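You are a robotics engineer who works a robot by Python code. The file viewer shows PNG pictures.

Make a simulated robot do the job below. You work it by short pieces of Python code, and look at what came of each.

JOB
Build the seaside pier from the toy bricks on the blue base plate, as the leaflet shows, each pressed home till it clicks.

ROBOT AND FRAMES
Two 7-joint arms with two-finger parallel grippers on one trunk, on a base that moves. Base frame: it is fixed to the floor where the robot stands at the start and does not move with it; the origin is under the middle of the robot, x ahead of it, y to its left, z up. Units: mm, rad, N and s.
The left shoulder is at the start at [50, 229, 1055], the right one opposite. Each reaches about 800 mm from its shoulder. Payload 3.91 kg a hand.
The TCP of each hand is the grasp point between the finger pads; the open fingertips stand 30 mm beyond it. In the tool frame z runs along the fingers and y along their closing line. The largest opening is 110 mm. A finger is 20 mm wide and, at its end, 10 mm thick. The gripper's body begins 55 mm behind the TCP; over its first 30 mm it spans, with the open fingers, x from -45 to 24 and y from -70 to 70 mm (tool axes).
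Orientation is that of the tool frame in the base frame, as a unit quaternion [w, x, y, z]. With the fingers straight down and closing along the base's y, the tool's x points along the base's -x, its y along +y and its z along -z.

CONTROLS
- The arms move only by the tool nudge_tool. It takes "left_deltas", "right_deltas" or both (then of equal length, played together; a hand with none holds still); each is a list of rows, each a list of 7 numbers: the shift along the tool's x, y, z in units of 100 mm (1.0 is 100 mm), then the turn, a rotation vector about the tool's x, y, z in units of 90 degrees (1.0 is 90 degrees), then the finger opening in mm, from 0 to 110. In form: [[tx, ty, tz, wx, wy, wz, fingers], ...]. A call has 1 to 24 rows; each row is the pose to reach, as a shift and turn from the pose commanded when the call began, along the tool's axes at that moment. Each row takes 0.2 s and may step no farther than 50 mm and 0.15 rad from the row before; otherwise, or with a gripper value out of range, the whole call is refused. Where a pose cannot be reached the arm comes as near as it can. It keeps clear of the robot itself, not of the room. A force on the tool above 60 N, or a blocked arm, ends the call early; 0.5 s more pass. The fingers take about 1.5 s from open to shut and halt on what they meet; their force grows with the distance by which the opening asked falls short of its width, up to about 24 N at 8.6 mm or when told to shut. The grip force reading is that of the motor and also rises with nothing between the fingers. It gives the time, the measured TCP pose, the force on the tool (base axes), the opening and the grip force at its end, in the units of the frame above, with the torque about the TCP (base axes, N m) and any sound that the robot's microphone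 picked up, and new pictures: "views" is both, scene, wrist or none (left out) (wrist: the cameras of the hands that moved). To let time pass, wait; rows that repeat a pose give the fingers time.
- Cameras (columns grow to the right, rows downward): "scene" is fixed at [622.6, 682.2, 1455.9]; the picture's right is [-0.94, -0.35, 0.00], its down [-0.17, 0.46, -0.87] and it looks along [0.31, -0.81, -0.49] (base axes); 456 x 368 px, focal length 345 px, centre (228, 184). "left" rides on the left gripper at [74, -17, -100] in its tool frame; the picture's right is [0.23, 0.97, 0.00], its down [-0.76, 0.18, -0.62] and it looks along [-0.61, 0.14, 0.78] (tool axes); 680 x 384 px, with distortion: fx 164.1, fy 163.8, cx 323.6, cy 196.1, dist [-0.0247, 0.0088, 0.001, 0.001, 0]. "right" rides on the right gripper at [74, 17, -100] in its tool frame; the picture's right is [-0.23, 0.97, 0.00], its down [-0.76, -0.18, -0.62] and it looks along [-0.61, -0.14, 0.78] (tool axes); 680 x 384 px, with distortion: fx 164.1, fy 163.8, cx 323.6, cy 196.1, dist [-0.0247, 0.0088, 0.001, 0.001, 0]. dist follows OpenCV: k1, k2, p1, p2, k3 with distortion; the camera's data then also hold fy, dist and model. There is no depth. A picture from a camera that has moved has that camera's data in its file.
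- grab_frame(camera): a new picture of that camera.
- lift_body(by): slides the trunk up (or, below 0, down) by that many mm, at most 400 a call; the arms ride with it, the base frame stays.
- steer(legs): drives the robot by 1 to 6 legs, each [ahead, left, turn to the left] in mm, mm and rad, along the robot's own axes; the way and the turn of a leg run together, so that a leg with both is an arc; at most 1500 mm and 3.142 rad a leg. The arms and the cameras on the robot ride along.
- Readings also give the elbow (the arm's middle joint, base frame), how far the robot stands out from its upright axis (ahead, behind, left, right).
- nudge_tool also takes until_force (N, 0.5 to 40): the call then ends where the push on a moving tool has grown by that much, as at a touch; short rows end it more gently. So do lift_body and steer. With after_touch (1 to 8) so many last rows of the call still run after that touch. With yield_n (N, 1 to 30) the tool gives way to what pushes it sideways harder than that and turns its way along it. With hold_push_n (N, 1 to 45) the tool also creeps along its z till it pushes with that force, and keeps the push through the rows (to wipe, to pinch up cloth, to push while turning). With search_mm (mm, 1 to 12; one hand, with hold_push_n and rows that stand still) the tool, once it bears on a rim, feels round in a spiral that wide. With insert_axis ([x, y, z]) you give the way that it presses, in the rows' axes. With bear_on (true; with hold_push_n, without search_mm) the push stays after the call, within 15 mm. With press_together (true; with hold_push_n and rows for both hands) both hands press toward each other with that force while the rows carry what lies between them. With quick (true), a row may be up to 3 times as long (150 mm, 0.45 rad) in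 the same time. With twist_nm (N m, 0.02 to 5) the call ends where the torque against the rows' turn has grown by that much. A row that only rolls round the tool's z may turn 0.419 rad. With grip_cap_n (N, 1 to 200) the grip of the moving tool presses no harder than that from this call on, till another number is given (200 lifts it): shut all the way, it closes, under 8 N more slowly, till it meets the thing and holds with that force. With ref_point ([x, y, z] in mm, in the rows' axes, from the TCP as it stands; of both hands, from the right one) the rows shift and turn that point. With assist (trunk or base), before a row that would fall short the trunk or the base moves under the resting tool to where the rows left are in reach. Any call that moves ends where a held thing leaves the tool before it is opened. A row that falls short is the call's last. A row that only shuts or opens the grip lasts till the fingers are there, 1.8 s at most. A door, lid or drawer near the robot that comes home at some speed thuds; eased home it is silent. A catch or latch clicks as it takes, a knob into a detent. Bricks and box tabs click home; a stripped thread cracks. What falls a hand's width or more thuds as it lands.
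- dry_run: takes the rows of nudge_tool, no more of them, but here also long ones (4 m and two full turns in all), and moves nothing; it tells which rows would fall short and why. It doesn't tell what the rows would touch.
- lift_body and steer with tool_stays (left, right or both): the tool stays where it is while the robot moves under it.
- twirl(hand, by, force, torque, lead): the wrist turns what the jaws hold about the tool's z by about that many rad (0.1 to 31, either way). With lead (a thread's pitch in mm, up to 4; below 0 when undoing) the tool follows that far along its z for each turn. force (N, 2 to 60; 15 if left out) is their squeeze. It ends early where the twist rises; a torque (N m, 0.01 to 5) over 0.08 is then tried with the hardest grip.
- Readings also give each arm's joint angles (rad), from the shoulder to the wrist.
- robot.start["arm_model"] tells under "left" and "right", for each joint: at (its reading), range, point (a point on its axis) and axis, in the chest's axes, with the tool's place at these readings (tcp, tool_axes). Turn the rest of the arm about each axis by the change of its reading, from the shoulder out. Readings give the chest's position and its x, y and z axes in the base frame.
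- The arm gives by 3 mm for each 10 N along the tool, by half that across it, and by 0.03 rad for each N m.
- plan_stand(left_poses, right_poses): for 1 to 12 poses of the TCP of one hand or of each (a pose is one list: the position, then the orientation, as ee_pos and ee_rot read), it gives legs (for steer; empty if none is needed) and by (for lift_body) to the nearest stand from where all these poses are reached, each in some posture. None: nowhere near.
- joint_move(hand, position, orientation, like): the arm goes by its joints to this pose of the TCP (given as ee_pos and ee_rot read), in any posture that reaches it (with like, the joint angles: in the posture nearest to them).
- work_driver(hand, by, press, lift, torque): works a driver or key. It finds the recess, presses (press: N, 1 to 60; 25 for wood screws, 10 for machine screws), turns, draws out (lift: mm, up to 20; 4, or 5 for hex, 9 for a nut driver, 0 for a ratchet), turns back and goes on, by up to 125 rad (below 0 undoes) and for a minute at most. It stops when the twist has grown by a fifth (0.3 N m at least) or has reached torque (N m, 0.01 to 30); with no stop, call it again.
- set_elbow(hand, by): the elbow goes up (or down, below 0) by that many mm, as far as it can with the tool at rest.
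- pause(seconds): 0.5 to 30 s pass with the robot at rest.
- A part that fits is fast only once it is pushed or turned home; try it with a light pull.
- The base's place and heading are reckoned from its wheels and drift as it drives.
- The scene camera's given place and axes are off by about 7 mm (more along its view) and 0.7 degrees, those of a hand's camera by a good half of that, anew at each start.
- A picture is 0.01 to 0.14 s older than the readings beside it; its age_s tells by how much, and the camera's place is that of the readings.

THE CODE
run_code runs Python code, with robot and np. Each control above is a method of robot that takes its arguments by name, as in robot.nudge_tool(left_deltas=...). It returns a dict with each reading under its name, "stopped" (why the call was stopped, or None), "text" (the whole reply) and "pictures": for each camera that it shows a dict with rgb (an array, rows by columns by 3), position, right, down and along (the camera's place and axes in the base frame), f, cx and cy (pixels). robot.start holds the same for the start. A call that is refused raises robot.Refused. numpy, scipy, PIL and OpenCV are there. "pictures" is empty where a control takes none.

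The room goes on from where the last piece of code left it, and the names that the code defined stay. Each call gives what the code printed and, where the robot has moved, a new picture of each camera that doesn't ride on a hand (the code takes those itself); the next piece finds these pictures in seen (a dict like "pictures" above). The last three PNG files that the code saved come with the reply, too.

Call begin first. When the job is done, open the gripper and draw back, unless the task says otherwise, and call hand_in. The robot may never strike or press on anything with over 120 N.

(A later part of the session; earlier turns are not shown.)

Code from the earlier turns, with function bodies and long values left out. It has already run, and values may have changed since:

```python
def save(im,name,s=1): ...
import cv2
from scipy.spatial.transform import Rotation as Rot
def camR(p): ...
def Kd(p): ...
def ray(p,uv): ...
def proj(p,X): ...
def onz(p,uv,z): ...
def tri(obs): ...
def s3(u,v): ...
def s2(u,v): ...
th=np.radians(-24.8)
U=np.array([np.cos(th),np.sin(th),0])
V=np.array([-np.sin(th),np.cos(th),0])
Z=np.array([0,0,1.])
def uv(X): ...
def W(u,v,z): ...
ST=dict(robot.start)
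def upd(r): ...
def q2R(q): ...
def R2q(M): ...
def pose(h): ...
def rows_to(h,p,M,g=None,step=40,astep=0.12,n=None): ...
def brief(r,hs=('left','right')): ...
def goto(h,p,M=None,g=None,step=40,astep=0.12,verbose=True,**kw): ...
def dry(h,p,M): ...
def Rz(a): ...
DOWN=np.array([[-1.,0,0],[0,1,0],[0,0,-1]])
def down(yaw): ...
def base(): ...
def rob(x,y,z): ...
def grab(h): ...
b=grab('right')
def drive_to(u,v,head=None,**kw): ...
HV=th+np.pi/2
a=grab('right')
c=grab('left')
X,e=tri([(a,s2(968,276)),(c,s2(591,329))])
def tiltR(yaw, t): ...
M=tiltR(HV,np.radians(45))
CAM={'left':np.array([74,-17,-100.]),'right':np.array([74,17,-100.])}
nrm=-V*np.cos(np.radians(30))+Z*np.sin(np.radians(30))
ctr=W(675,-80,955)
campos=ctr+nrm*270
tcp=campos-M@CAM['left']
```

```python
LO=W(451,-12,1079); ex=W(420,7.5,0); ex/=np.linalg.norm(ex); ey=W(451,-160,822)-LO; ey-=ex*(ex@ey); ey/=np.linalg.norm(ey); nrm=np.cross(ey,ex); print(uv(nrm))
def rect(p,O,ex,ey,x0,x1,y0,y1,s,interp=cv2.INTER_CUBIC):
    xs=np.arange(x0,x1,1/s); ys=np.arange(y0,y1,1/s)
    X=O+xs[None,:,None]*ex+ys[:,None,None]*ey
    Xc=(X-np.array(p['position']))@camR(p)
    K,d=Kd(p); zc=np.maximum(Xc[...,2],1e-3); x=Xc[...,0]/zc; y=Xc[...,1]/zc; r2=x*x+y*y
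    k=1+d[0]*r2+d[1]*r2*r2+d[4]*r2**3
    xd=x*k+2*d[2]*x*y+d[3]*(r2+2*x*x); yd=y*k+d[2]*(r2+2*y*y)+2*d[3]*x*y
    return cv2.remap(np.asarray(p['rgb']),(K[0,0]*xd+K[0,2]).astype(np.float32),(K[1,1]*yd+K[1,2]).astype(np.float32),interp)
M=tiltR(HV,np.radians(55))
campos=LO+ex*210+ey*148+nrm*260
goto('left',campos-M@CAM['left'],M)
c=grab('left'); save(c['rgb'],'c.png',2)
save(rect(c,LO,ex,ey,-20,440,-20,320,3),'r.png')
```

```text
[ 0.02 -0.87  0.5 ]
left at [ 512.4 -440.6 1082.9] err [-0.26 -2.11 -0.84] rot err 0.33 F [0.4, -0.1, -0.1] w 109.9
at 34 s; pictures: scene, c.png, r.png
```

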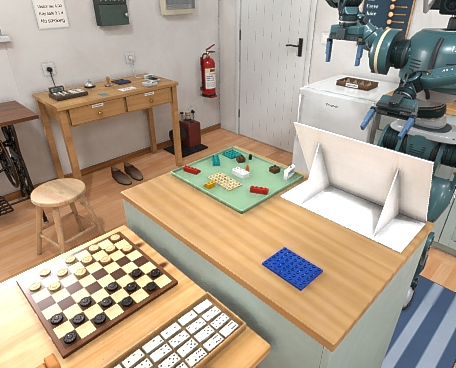

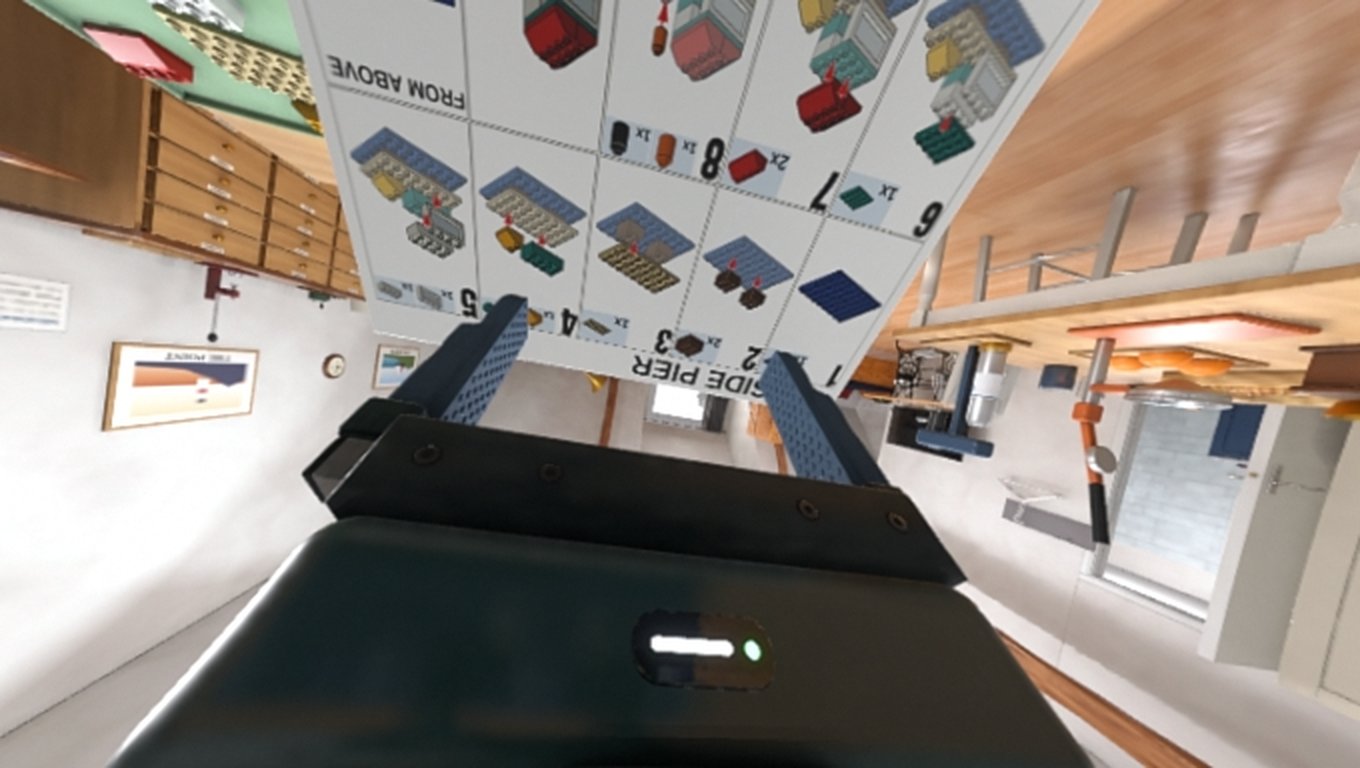

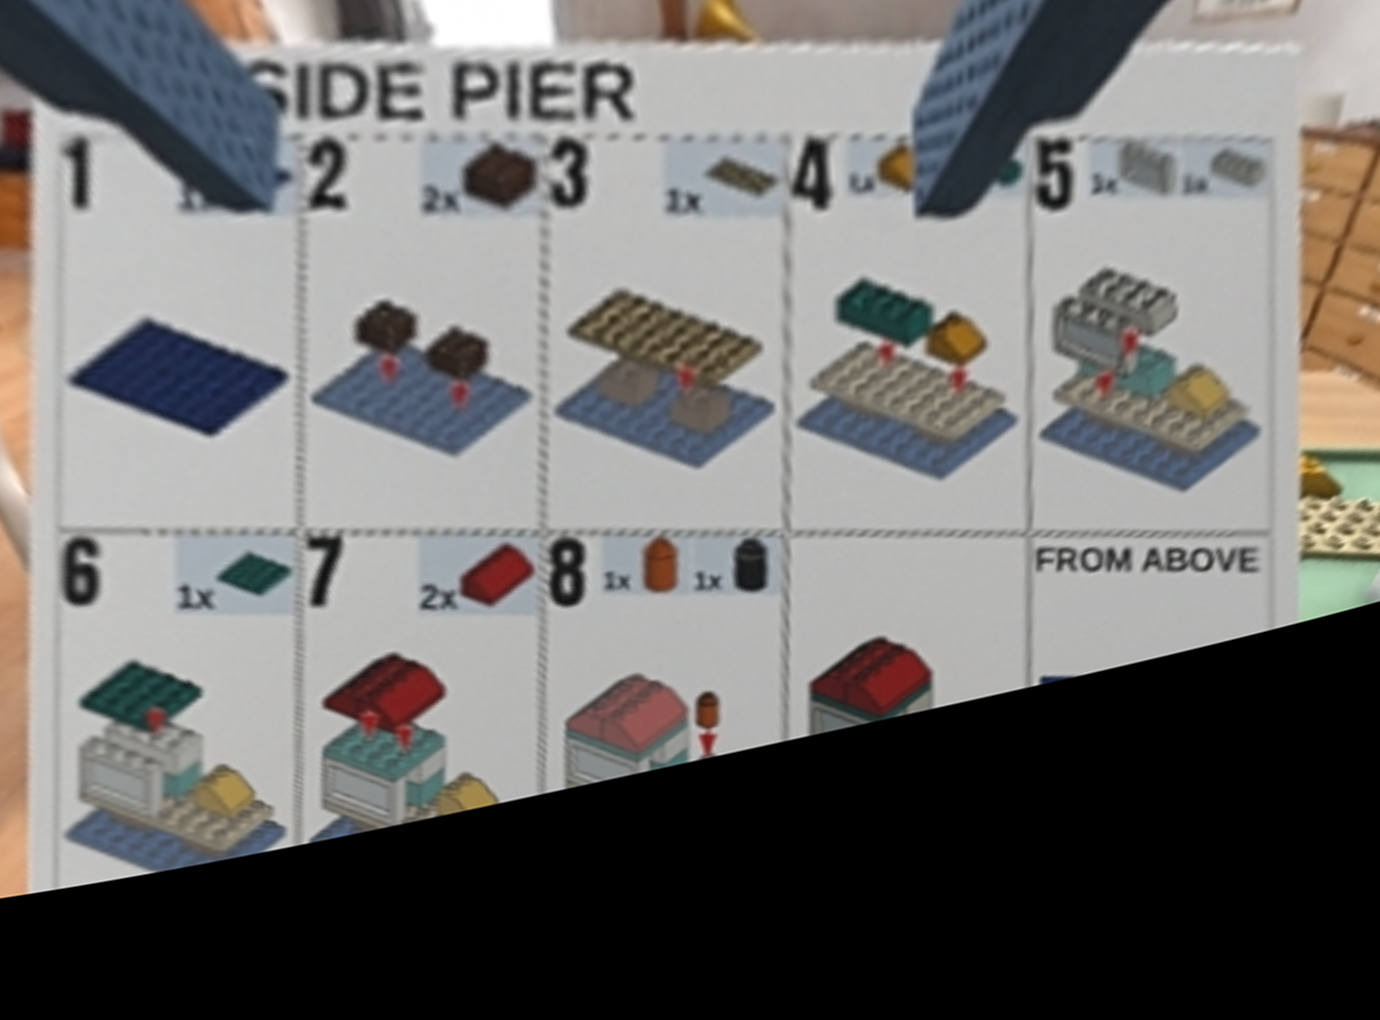

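```python
def camdir_tool(h,px):
    ax={'left':([0.2295,0.9733,0],[-0.7611,0.1795,-0.6233],[-0.6067,0.1429,0.782]),'right':([-0.2295,0.9733,0],[-0.7611,-0.1795,-0.6233],[-0.6067,-0.1429,0.782])}[h]
    v=np.array(ax[2])+np.array(ax[0])*(px[0]-323.6)/164.1+np.array(ax[1])*(px[1]-196.1)/163.8
    return v/np.linalg.norm(v)
def aim(h,target,M,d,px=(324,90)):
    return target-d*(M@camdir_tool(h,px))-M@CAM[h]
PAN={}
M=tiltR(HV,np.radians(68))
def shoot(i,row,d=160,M=M):
    t=LO+ex*(40+81*i)+ey*(108 if row==0 else 236)
    p=aim('left',t,M,d)
    tips=[(p+M@np.array([sx*10,sy*65,30])-LO)@nrm for sx in(-1,1) for sy in (-1,1)]
    assert min(tips)>25,tips
    goto('left',p,M,verbose=True)
    PAN[(i,row)]=grab('left'); return min(tips)
print(shoot(1,0))
c=PAN[(1,0)]; save(c['rgb'],'c.png',2)
save(rect(c,LO,ex,ey,40,205,60,160,8),'r.png')
```

```text
left at [ 466.5 -319.9 1060.9] err [-1.19  2.62 -1.22] rot err 0.22 F [-0.6, -0.1, -1.1] w 109.9
34.47557083876169
at 35 s; pictures: scene, c.png, r.png
```

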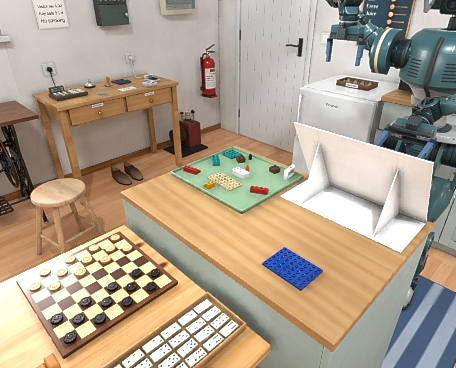

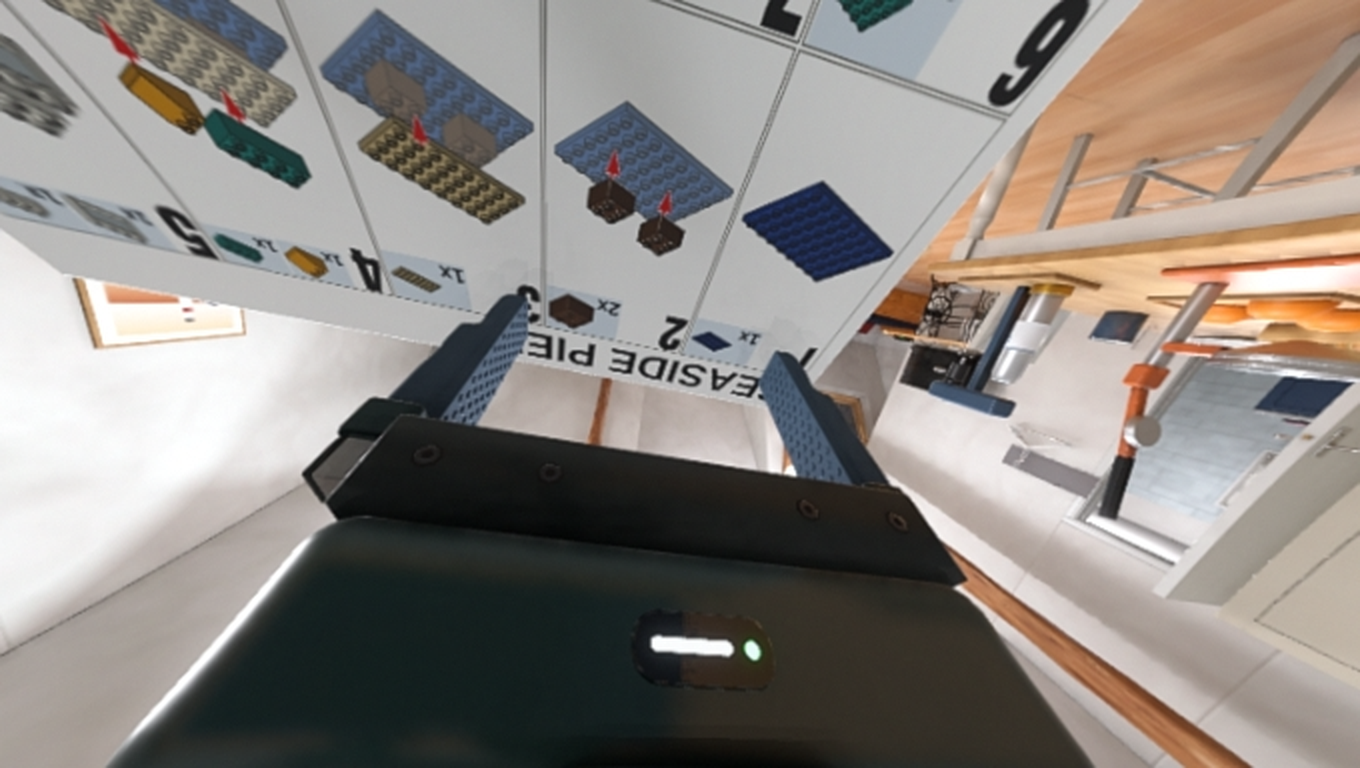

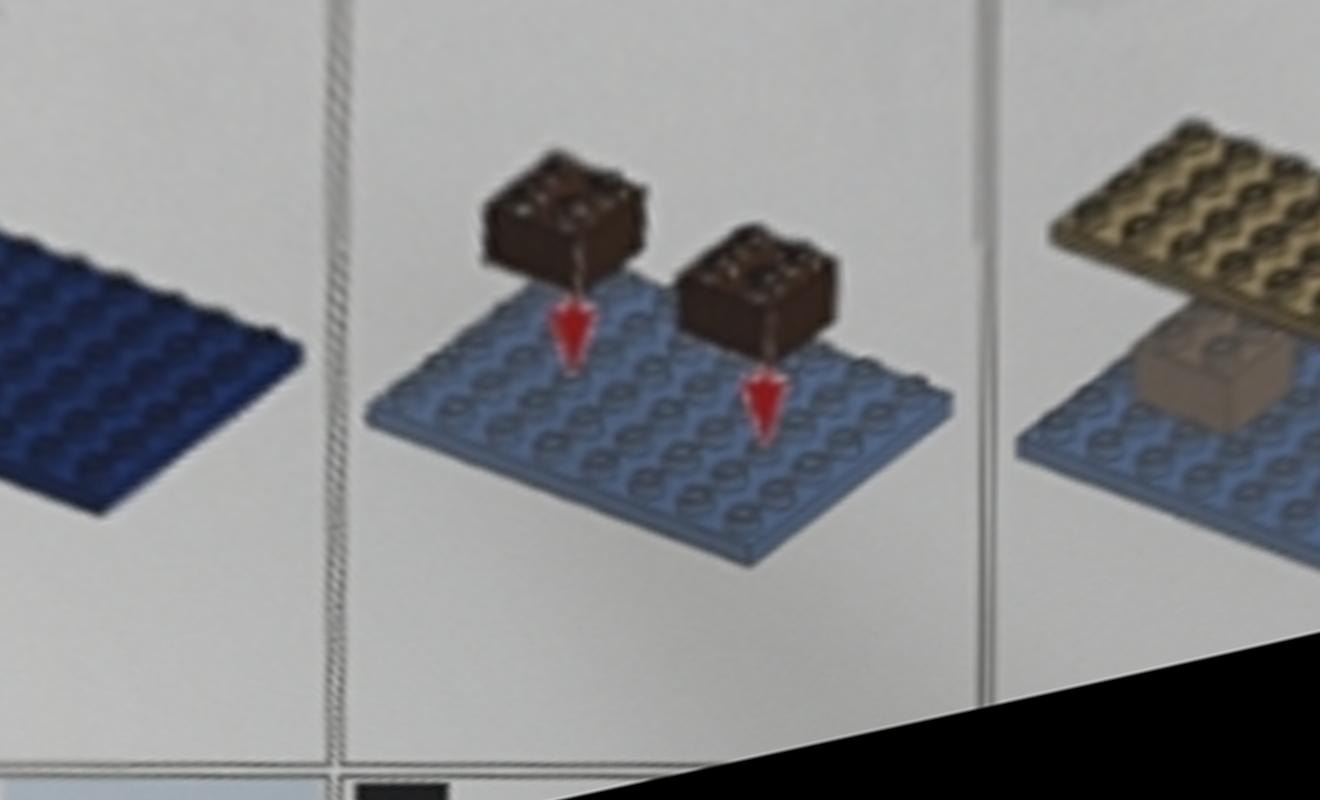

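```python
for i in (2,3,4): shoot(i,0)
for i in (4,3,2,1,0): shoot(i,1)
def panel(p,i,row,s=8):
    y0=60 if row==0 else 185
    return rect(p,LO,ex,ey,81*i-3,81*i+85,y0,y0+105,s)
save(np.hstack([panel(PAN[(2,0)],2,0),panel(PAN[(1,0)],2,0)]),'a.png')
save(np.hstack([panel(PAN[(3,0)],3,0),panel(PAN[(2,0)],3,0)]),'b.png')
save(np.hstack([panel(PAN[(4,0)],4,0),panel(PAN[(3,0)],4,0)]),'c.png')
```

```text
left at [ 541.5 -359.4 1062.5] err [-0.31 -4.22  0.38] rot err 0.19 F [-0.3, 0.3, -0.4] w 109.9
left at [ 617.8 -386.8 1062.8] err [1.86 1.04 0.68] rot err 0.18 F [0.7, 0.3, 0.1] w 109.9
left at [ 690.2 -419.5 1062.9] err [0.14 1.   0.78] rot err 0.26 F [0.4, -0.2, 0.3] w 109.9
left at [ 661.8 -475.8  949.6] err [-2.51  3.14 -1.59] rot err 0.53 F [0.4, 0.1, 0.6] w 109.9
left at [ 591.  -446.6  949.5] err [ 0.82 -0.31 -1.69] rot err 0.3 F [-0.6, -0.1, -0.1] w 109.9
left at [ 514.9 -416.8  953.5] err [-1.16 -3.17  2.31] rot err 0.35 F [0.0, 0.1, -0.3] w 109.9
left at [ 441.2 -380.4  950.6] err [-0.73  0.57 -0.59] rot err 0.71 F [-1.1, 0.1, 0.8] w 109.9
left at [ 369.5 -350.3  952.9] err [ 1.69 -1.98  1.71] rot err 0.46 F [0.5, 0.0, 0.4] w 109.9
at 43 s; pictures: scene, a.png, b.png, c.png
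```

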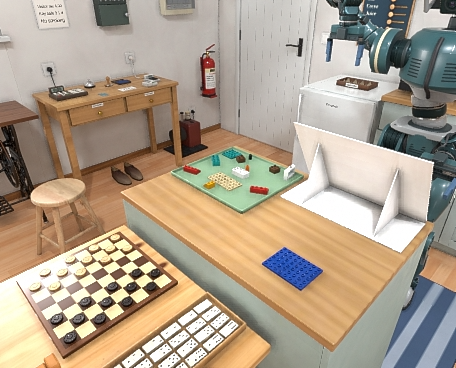

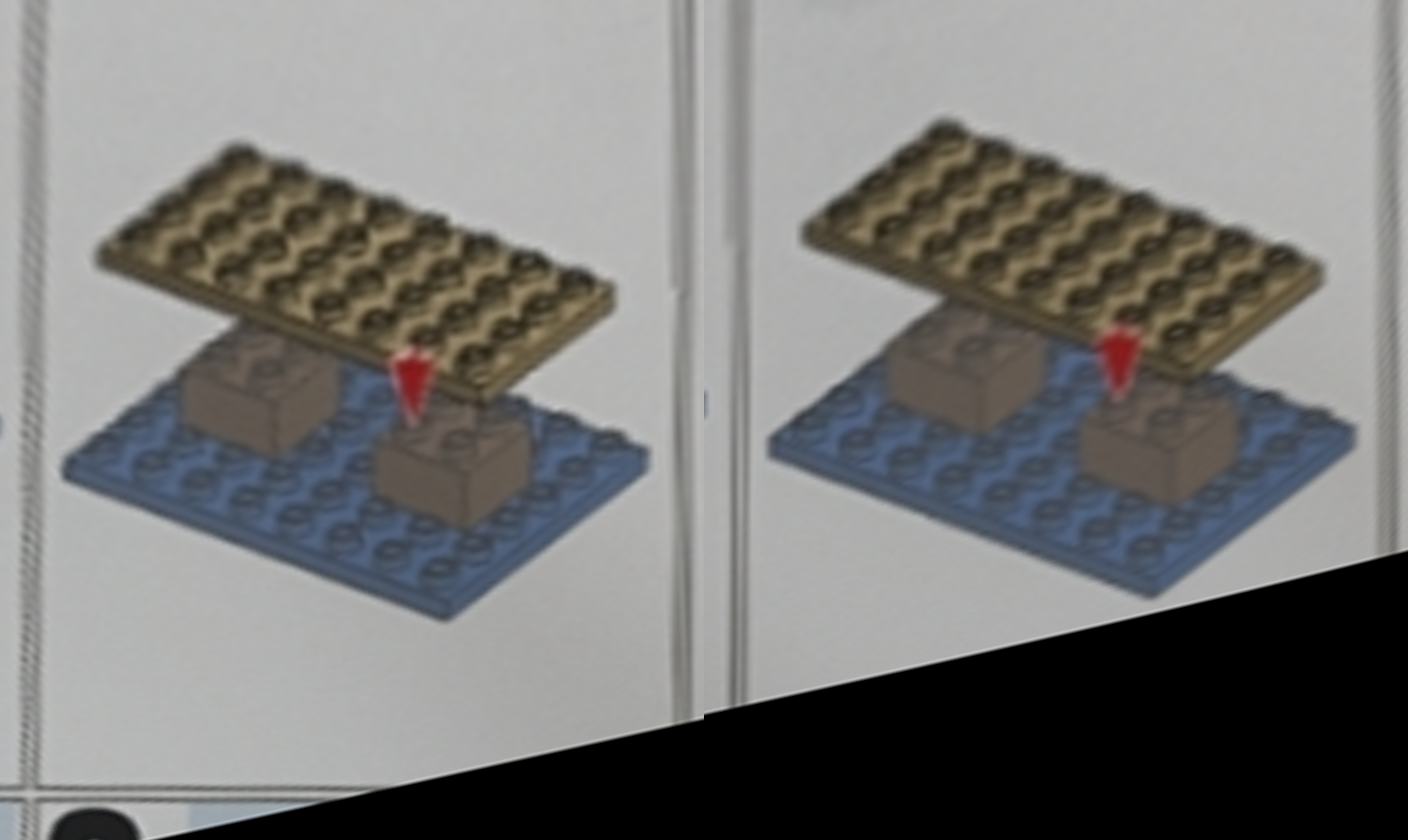

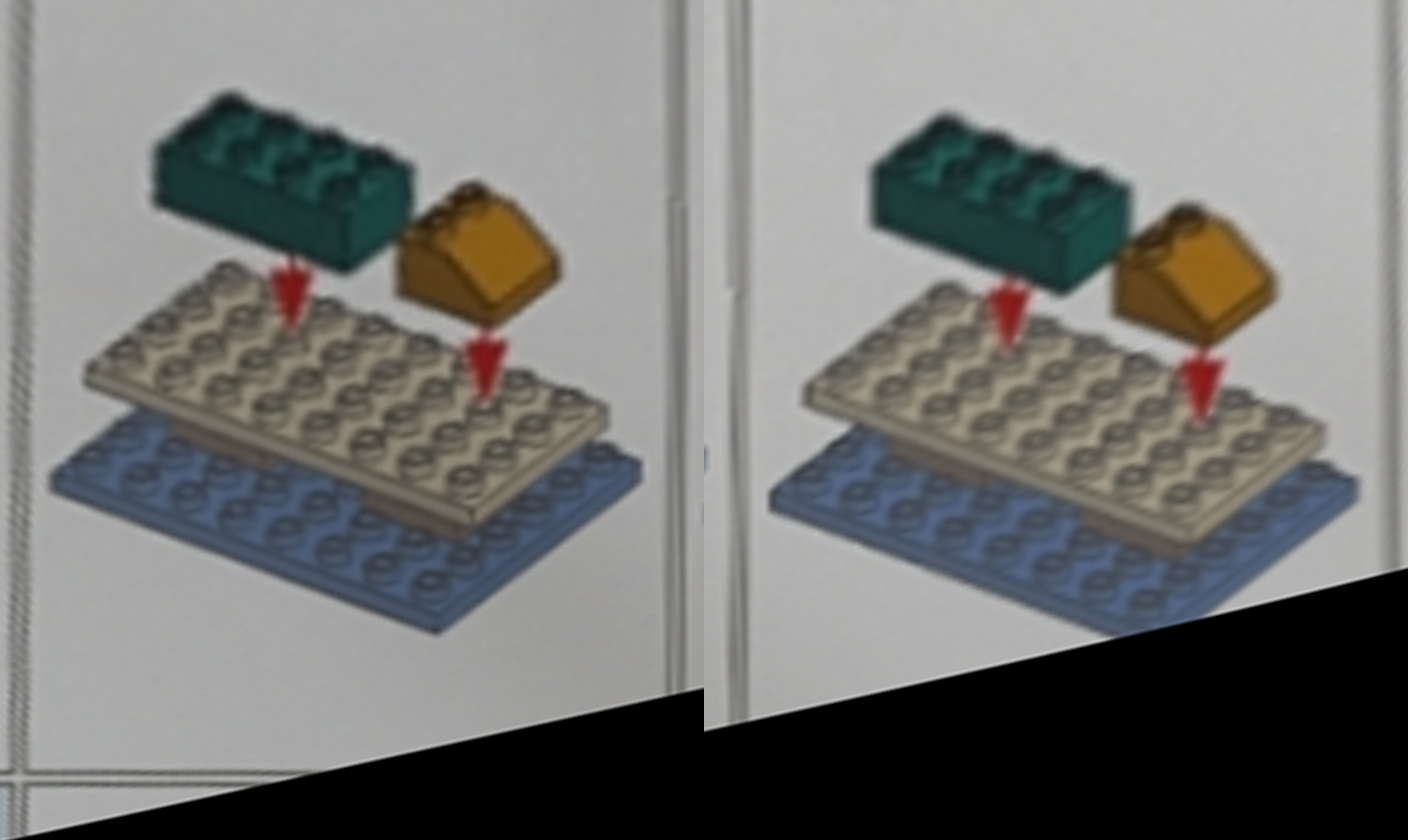

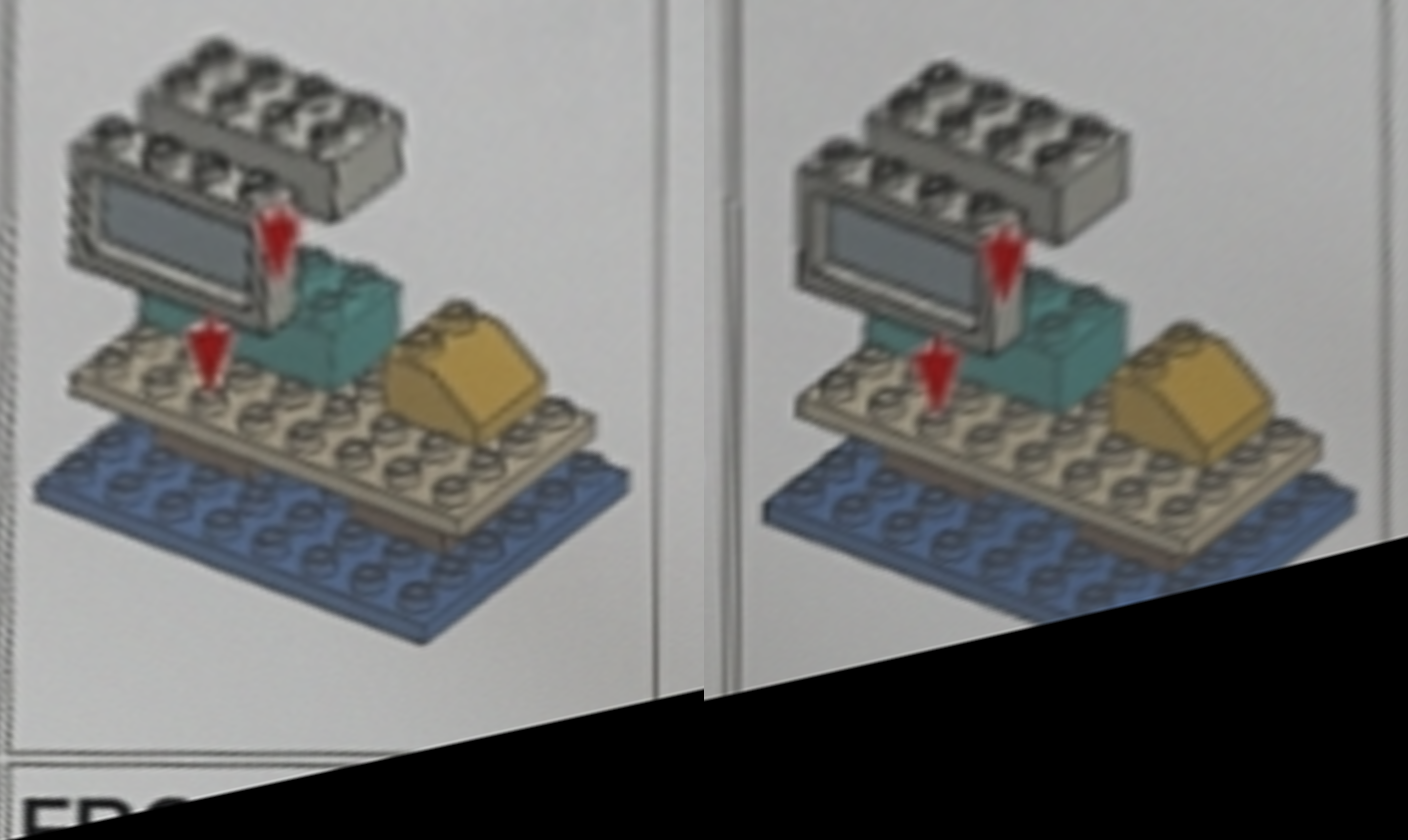

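```python
save(np.hstack([panel(PAN[(0,1)],0,1),panel(PAN[(1,1)],1,1)]),'a.png')
save(np.hstack([panel(PAN[(2,1)],2,1),panel(PAN[(3,1)],3,1)]),'b.png')
save(np.hstack([panel(PAN[(4,1)],4,1),panel(PAN[(3,1)],4,1)]),'c.png')
```

```text
at 43 s; pictures: a.png, b.png, c.png
```

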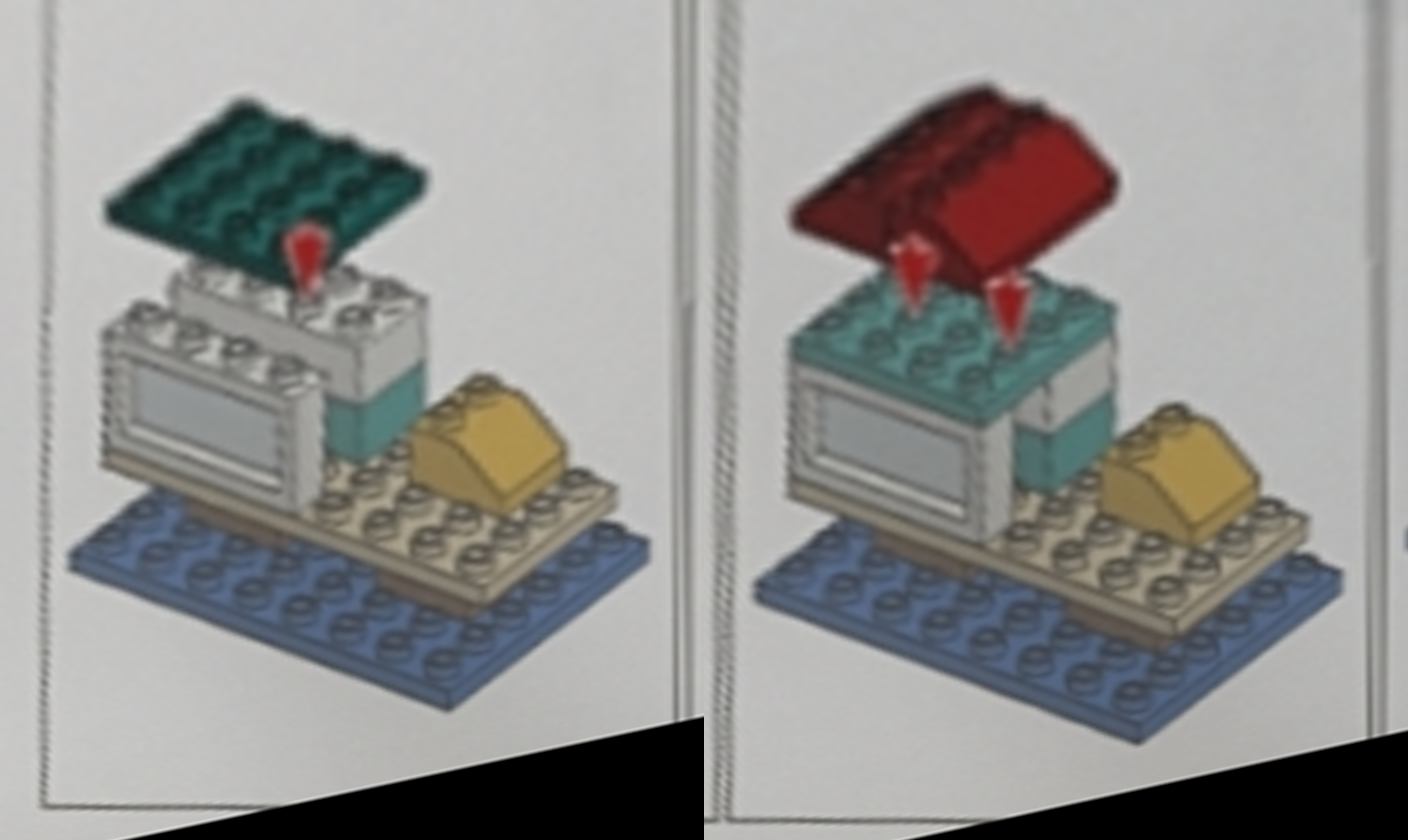

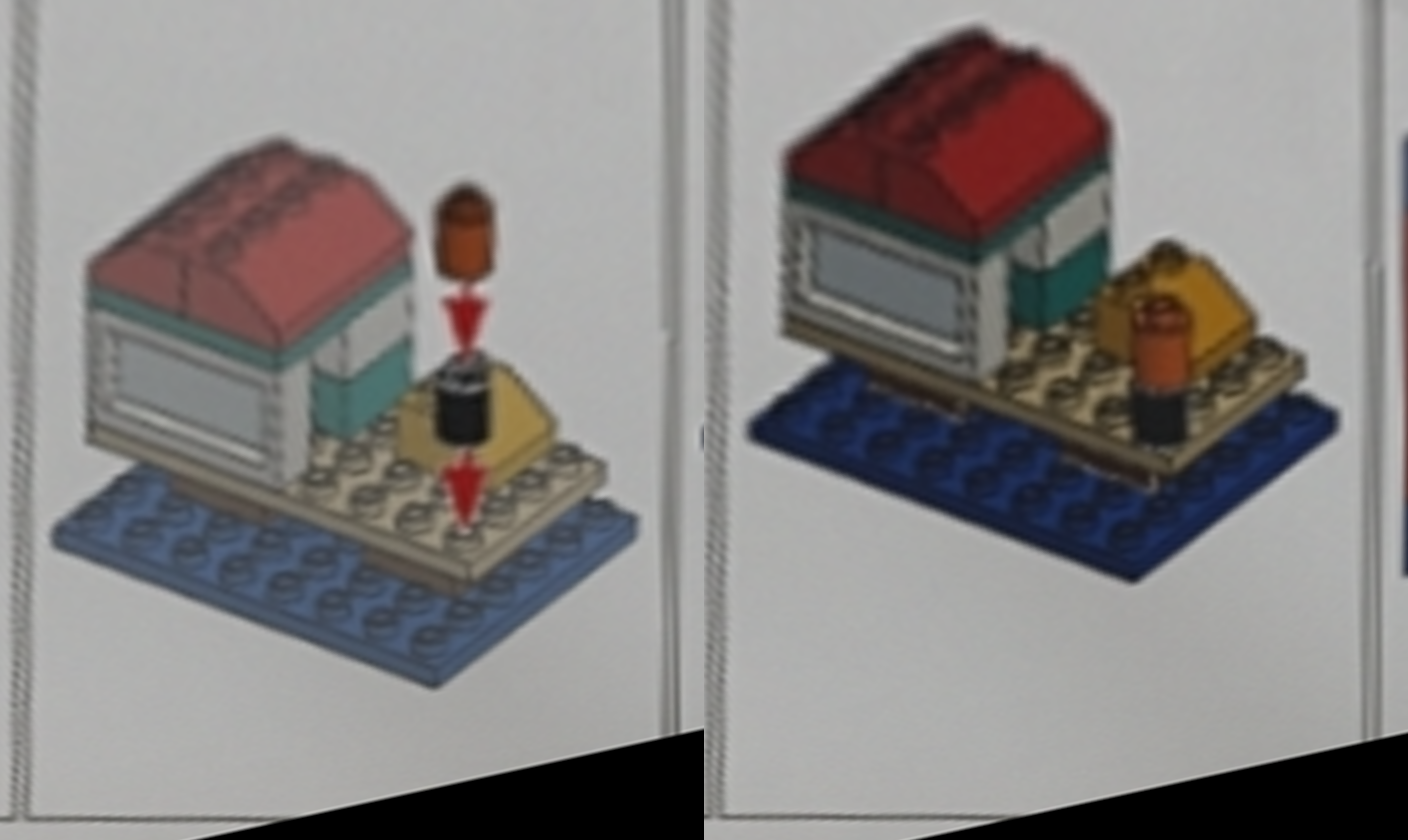

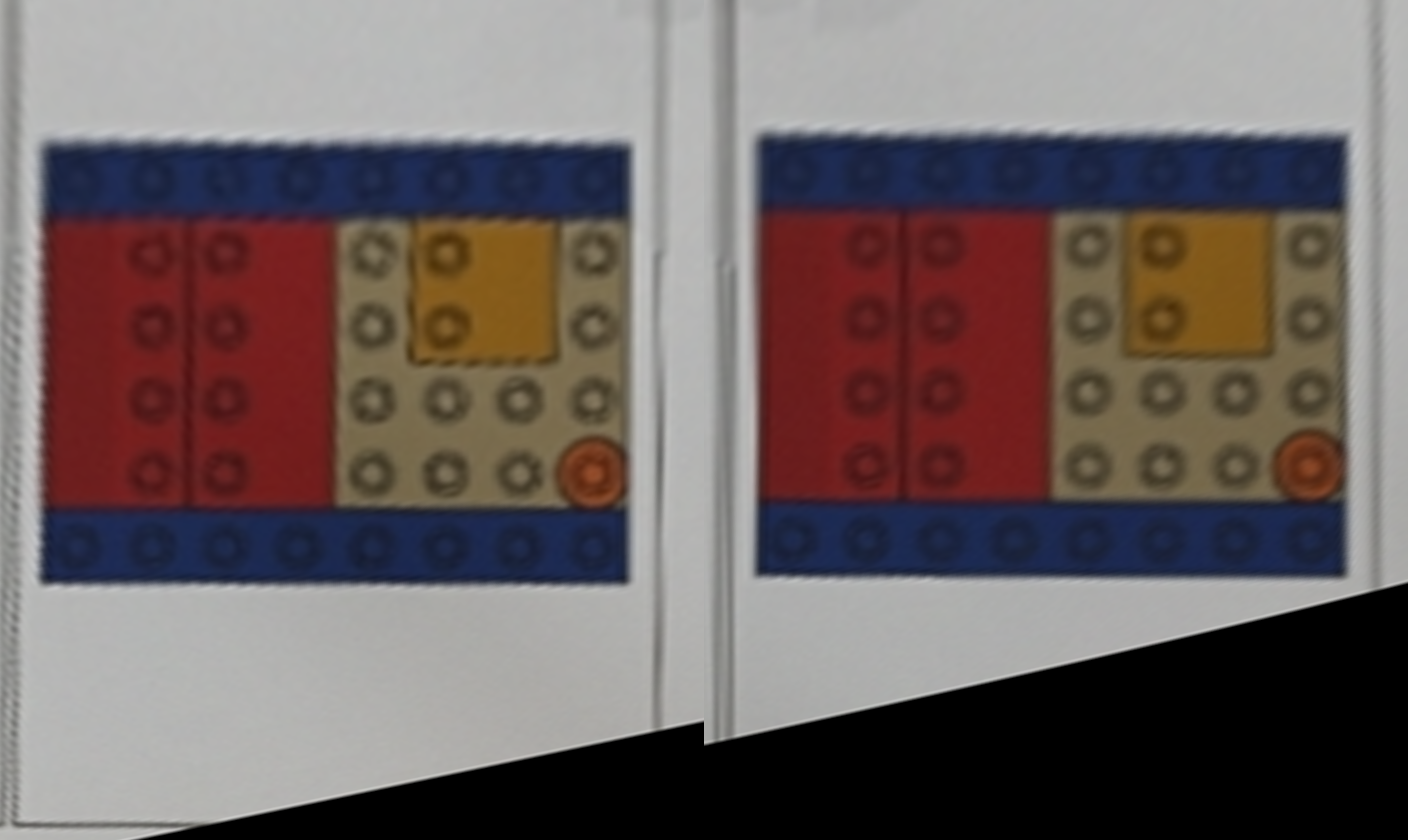

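```python
p,_=pose('left')
goto('left',p+nrm*120+Z*60,tiltR(HV,np.radians(50)))
goto('left',rob(330,260,1240),down(base()[2]))
drive_to(1080,-560,HV)
r=upd(robot.lift_body(by=-60))
goto('right',W(1110,-20,1060),down(HV))
a=grab('right'); save(a['rgb'],'a.png',2)
def topview(p,u0,u1,v0,v1,z,s): return rect(p,Z*z,U,-V,u0,u1,-v1,-v0,s)
save(topview(a,880,1340,-210,220,835,2.5),'b.png')
```

```text
left at [ 326.2 -442.9 1071.4] err [-1.37  2.57 -1.38] rot err 0.33 F [0.0, -0.5, -0.3] w 109.9
left at [ 213.8 -512.1 1241.6] err [ 2.01 -1.82  1.6 ] rot err 0.33 F [0.1, 0.0, 0.7] w 109.9
base [1076.75 -558.46] 90.11718864491384 [380.0, 295.0, 558.0, 526.0]
right at [1046.9 -597.1 1108.6] err [  47.66 -113.35   48.6 ] rot err 0.15 F [0.4, -0.5, 0.1] w 110.0
at 54 s; pictures: scene, a.png, b.png
```

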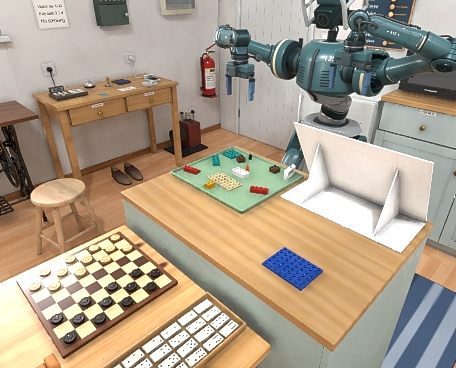

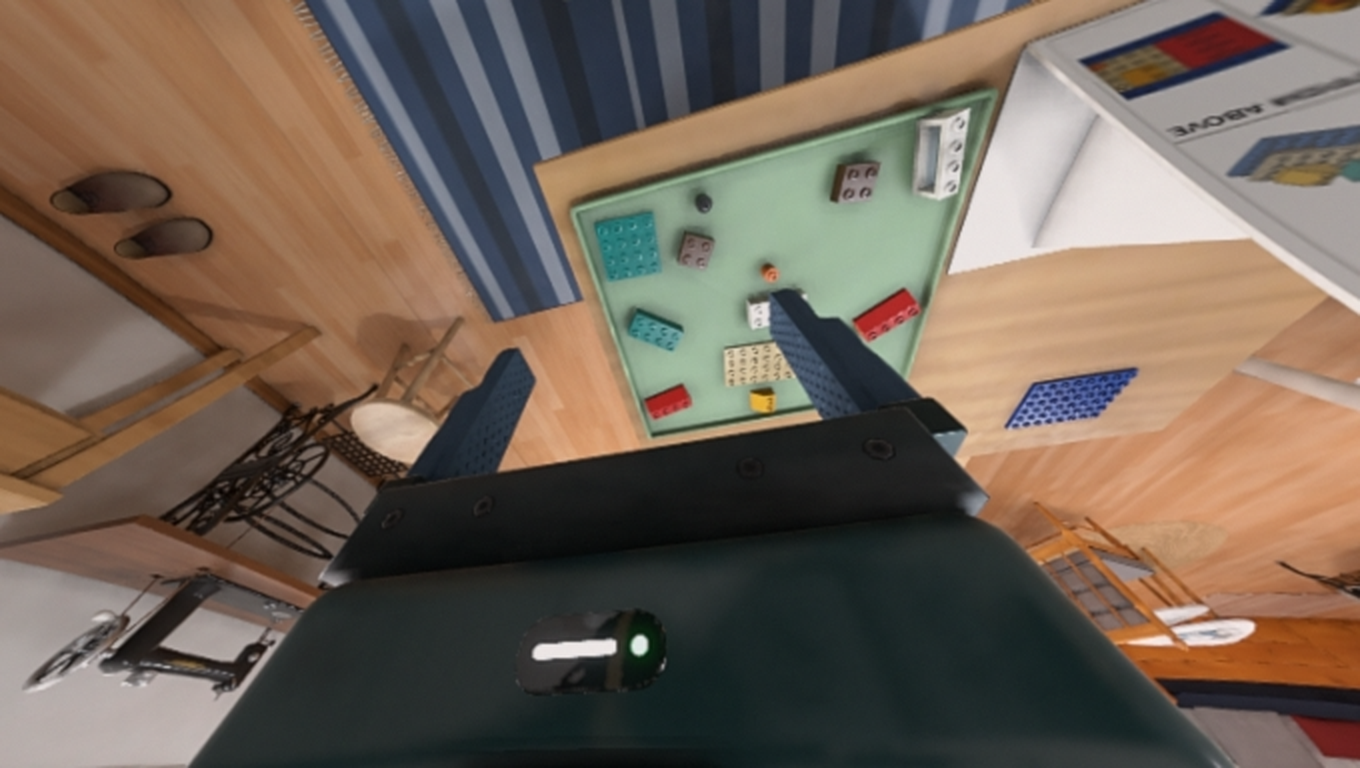

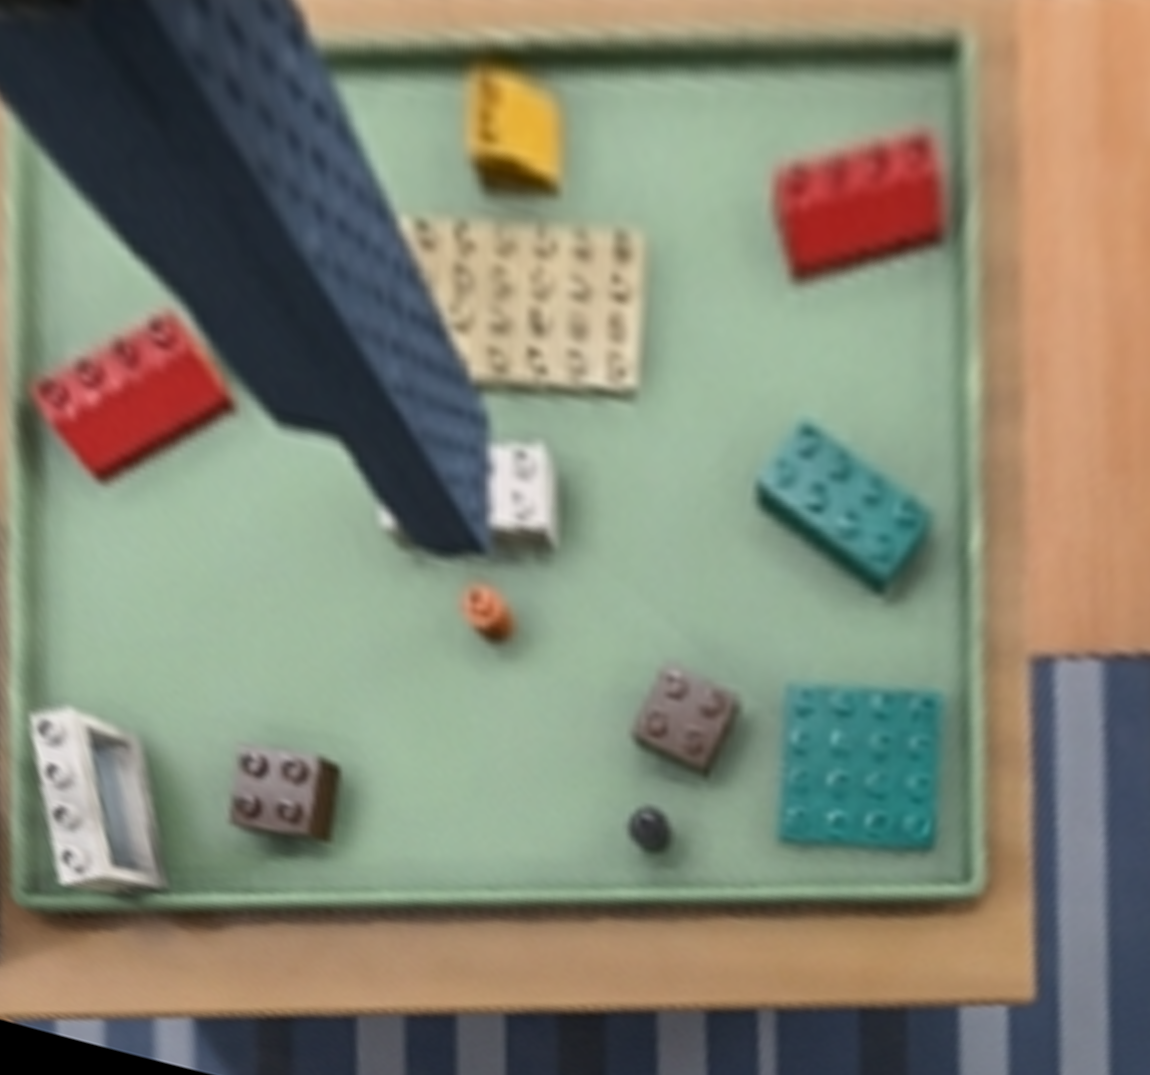

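```python
print(ST['text'])
print(dry('right',W(1110,-20,1060),down(HV)))
```

```text
time_s: 54.3
left_ee_pos: [643.0, -555.8, 1182.4]
left_ee_rot: [0.001, -0.541, 0.841, 0.002]
left_contact_force: [-0.9, 0.5, 0.8]
left_torque: [0.01, -0.03, 0.02]
left_grip_width: 109.9
left_grasp_force: 0.1
left_joint angles: [2.367, 1.086, -1.745, 2.065, 2.154, -1.859, 1.031]
left_elbow: [361.3, -608.3, 1277.4]
right_ee_pos: [1046.9, -597.1, 1108.6]
right_ee_rot: [0.0, -0.54, 0.842, 0.0]
right_contact_force: [0.4, -0.5, 0.1]
right_torque: [0.03, 0.0, 0.01]
right_grip_width: 110.0
right_grasp_force: 0.0
right_joint angles: [-1.155, 2.562, 1.447, 1.67, 1.927, -1.641, 1.086]
right_elbow: [1213.2, -848.8, 1267.8]
right hand out of reach, approached as far as the arm can: row 6 (row 6: joint 1, 2 at its end (1 is at the shoulder); short by 23.0 mm and 0.0 rad)
right joints allow a turn about the tool's z of: [1.92, -4.014]
trunk travel left (down, up): [-383.0, 120.0]
robot x, y, heading: [743.3, -958.6, 1.14]
stands out: [501.0, 295.0, 559.0, 446.0]
chest position: [743.1, -959.2, 1161.2]
chest axes: [[0.4126, 0.9109, 0.0003], [-0.9109, 0.4126, -0.0002], [-0.0003, -0.0003, 1.0]]
right hand would fall short: row 1, 2, 3, 4, 5, 6, 7, 8, 9, 10, 11, 12 (row 1: joint 1, 2 at its end (1 is at the shoulder); short by 10.0 mm and 0.0 rad; another posture of the arm reaches the last pose; with assist the robot looks for a place from which the rows are in reach)
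at 54 s; pictures: scene
```

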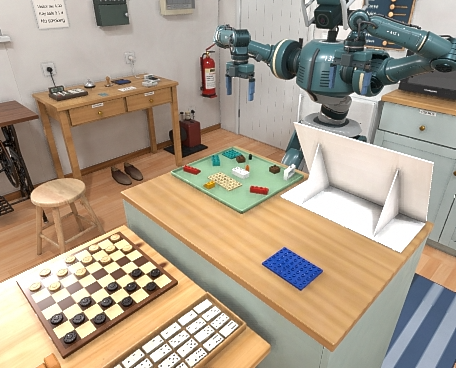

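```python
from scipy.optimize import least_squares
AM=robot.start['arm_model']
def fk(h,q,full=False):
    m=AM[h]; Rm=np.eye(3); t=np.zeros(3); pts=[]
    for i in range(7):
        P=np.array(m['point'][i]); ax=np.array(m['axis'][i]); ax=ax/np.linalg.norm(ax)
        pts.append(Rm@P+t)
        Ri=Rot.from_rotvec(ax*(q[i]-m['at'][i])).as_matrix()
        t=Rm@(P-Ri@P)+t; Rm=Rm@Ri
    p=Rm@np.array(m['tcp'])+t; M=Rm@np.array(m['tool_axes']).T
    return (p,M,np.array(pts)) if full else (p,M)
def chest(): return np.array(ST['chest position']), np.array(ST['chest axes']).T
for h in('left','right'):
    p,M=fk(h,ST[h+'_joint angles']); c0,C=chest()
    print(c0+C@p,pose(h)[0], (np.array(ST['chest axes'])@p)+c0)
def ik(h,p,M,q0,wm=1.0):
    rg=np.array(AM[h]['range']); mid=rg.mean(1); half=(rg[:,1]-rg[:,0])/2
    def f(q):
        pp,MM=fk(h,q)
        return np.r_[(pp-p),300*Rot.from_matrix(MM.T@M).as_rotvec(),wm*((q-mid)/half)**3]
    s=least_squares(f,np.clip(q0,rg[:,0]+1e-3,rg[:,1]-1e-3),bounds=(rg[:,0],rg[:,1]),max_nfev=200)
    return s.x,np.linalg.norm(s.fun[:6]),np.min(np.minimum(s.x-rg[:,0],rg[:,1]-s.x))
qL=np.array([1.925,0.763,-1.407,1.41,1.778,-2.0,0.716])
for sg in ([1,1,-1,1,-1,1,-1],[1,1,1,1,1,1,1],[1,1,-1,1,1,-1,1]):
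    print(sg,fk('right',qL*sg)[0],fk('right',qL*sg)[1].round(2).tolist())
```

```text
[ 642.07 -555.38 1180.17] [ 643.  -555.8 1182.4] [ 1113.29 -1149.59  1179.95]
[1046.43 -596.92 1106.9 ] [1046.9 -597.1 1108.6] [  815.35 -1426.11  1106.64]
[1, 1, -1, 1, -1, 1, -1] [ 146.25 -648.55 -100.43] [[-0.16, 0.94, 0.31], [0.94, 0.05, 0.34], [0.3, 0.34, -0.89]]
[1, 1, 1, 1, 1, 1, 1] [ 489.7  -265.59   26.54] [[-1.0, 0.0, 0.01], [0.0, 1.0, 0.01], [-0.01, 0.01, -1.0]]
[1, 1, -1, 1, 1, -1, 1] [ 201.69 -688.92  -81.83] [[-0.74, -0.3, 0.6], [-0.28, 0.95, 0.13], [-0.61, -0.07, -0.79]]
at 54 s; pictures: none, as the robot has not moved
```

```python
rng=np.random.default_rng(0); rg=np.array(AM['left']['range'])
for tgt in ([450,100,-250],[450,100,-150],[550,150,-250],[350,230,0]):
    sols=[]
    for k in range(25):
        q,e,m=ik('left',np.array(tgt,float),DOWN,rng.uniform(rg[:,0],rg[:,1]))
        if e<1 and not any(np.abs(q-s[0]).max()<0.15 for s in sols): sols.append((q,m))
    print(tgt)
    for q,m in sorted(sols,key=lambda s:-s[1])[:5]: print('  ',q,round(m,2),'elbow',fk('left',q,True)[2][3].round())
```

```text
[450, 100, -250]
   [ 1.58  0.53 -1.78  1.74 -1.59  1.37 -1.93] 0.64 elbow [328. 368.  -0.]
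   [ 1.53  0.54 -1.71  1.74  1.51 -1.42  1.21] 0.59 elbow [326. 370. -13.]
[450, 100, -150]
   [ 1.84  0.53 -1.78  1.75 -1.36  1.46 -1.96] 0.55 elbow [319. 369.  68.]
   [ 1.8   0.54 -1.74  1.75  1.76 -1.49  1.19] 0.51 elbow [320. 370.  60.]
[550, 150, -250]
   [ 1.55  0.48 -1.73  1.3  -1.55  1.4  -2.32] 0.61 elbow [335. 353. -10.]
   [ 1.5   0.48 -1.64  1.3   1.54 -1.45  0.82] 0.56 elbow [333. 355. -23.]
[350, 230, 0]
   [-0.46  2.26  0.91  2.03  2.25 -1.56  0.91] 0.31 elbow [155. 458. 182.]
   [-0.45  2.27  0.89  2.03 -0.89  1.55 -2.23] 0.3 elbow [153. 457. 184.]
   [ 2.26  0.99 -1.72  2.03 -1.04  1.79 -2.07] 0.22 elbow [196. 477. 116.]
   [ 2.25  0.99 -1.71  2.03  2.1  -1.79  1.08] 0.22 elbow [197. 477. 115.]
at 54 s; pictures: none, as the robot has not moved
```

```python
def brief(r):
    out=[l for l in r['text'].split('\n') if not any(l.startswith(k+':') for k in ('time_s','left_ee_pos','left_ee_rot','left_contact_force','left_torque','left_grip_width','left_grasp_force','left_joint angles','left_elbow','right_ee_pos','right_ee_rot','right_contact_force','right_torque','right_grip_width','right_grasp_force','right_joint angles','right_elbow','trunk travel left (down, up)','robot x, y, heading','stands out','chest position','chest axes')) and 'joints allow a turn' not in l]
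    if r.get('stopped') or out: print('  >>',r.get('stopped'),out)
QN=np.array([1.7,0.54,-1.72,1.74,1.7,-1.45,1.2])
def jmove(h,p,M,q0=QN):
    c0,C=chest(); q,e,m=ik(h,C.T@(p-c0),C.T@M,q0); print('ik',q,e,m)
    r=upd(robot.joint_move(hand=h,position=[float(x) for x in p],orientation=R2q(M),like=[float(x) for x in q])); brief(r)
    print(pose(h)[0],ST[h+'_joint angles'])
r=upd(robot.lift_body(by=60))
jmove('right',rob(450,-250,1130),down(HV))
```

```text
ik [ 1.96  0.93 -1.76  1.8   1.82 -1.64  0.86] 0.002012031199428114 0.3666347233666094
[1158.6 -652.4 1130.8] [1.901, 0.929, -1.695, 1.794, 1.792, -1.669, 0.869]
at 62 s; pictures: scene
```

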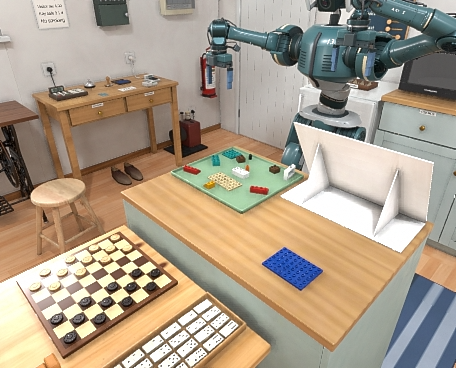

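```python
goto('right',rob(330,-400,1130),down(HV+1.3))
a=grab('right')
goto('right',rob(330,-250,1130),down(HV+1.3))
b=grab('right')
save(a['rgb'],'a.png',2);save(b['rgb'],'b.png',2)
```

```text
right at [1243.5 -827.3 1129.7] err [-1.06 -1.51 -0.3 ] rot err 0.45 F [-0.7, -0.3, 0.5] w 110.0
right at [1108.  -764.8 1129.6] err [-0.26 -1.65 -0.4 ] rot err 0.31 F [0.5, 0.1, -0.6] w 110.0
at 66 s; pictures: scene, a.png, b.png
```

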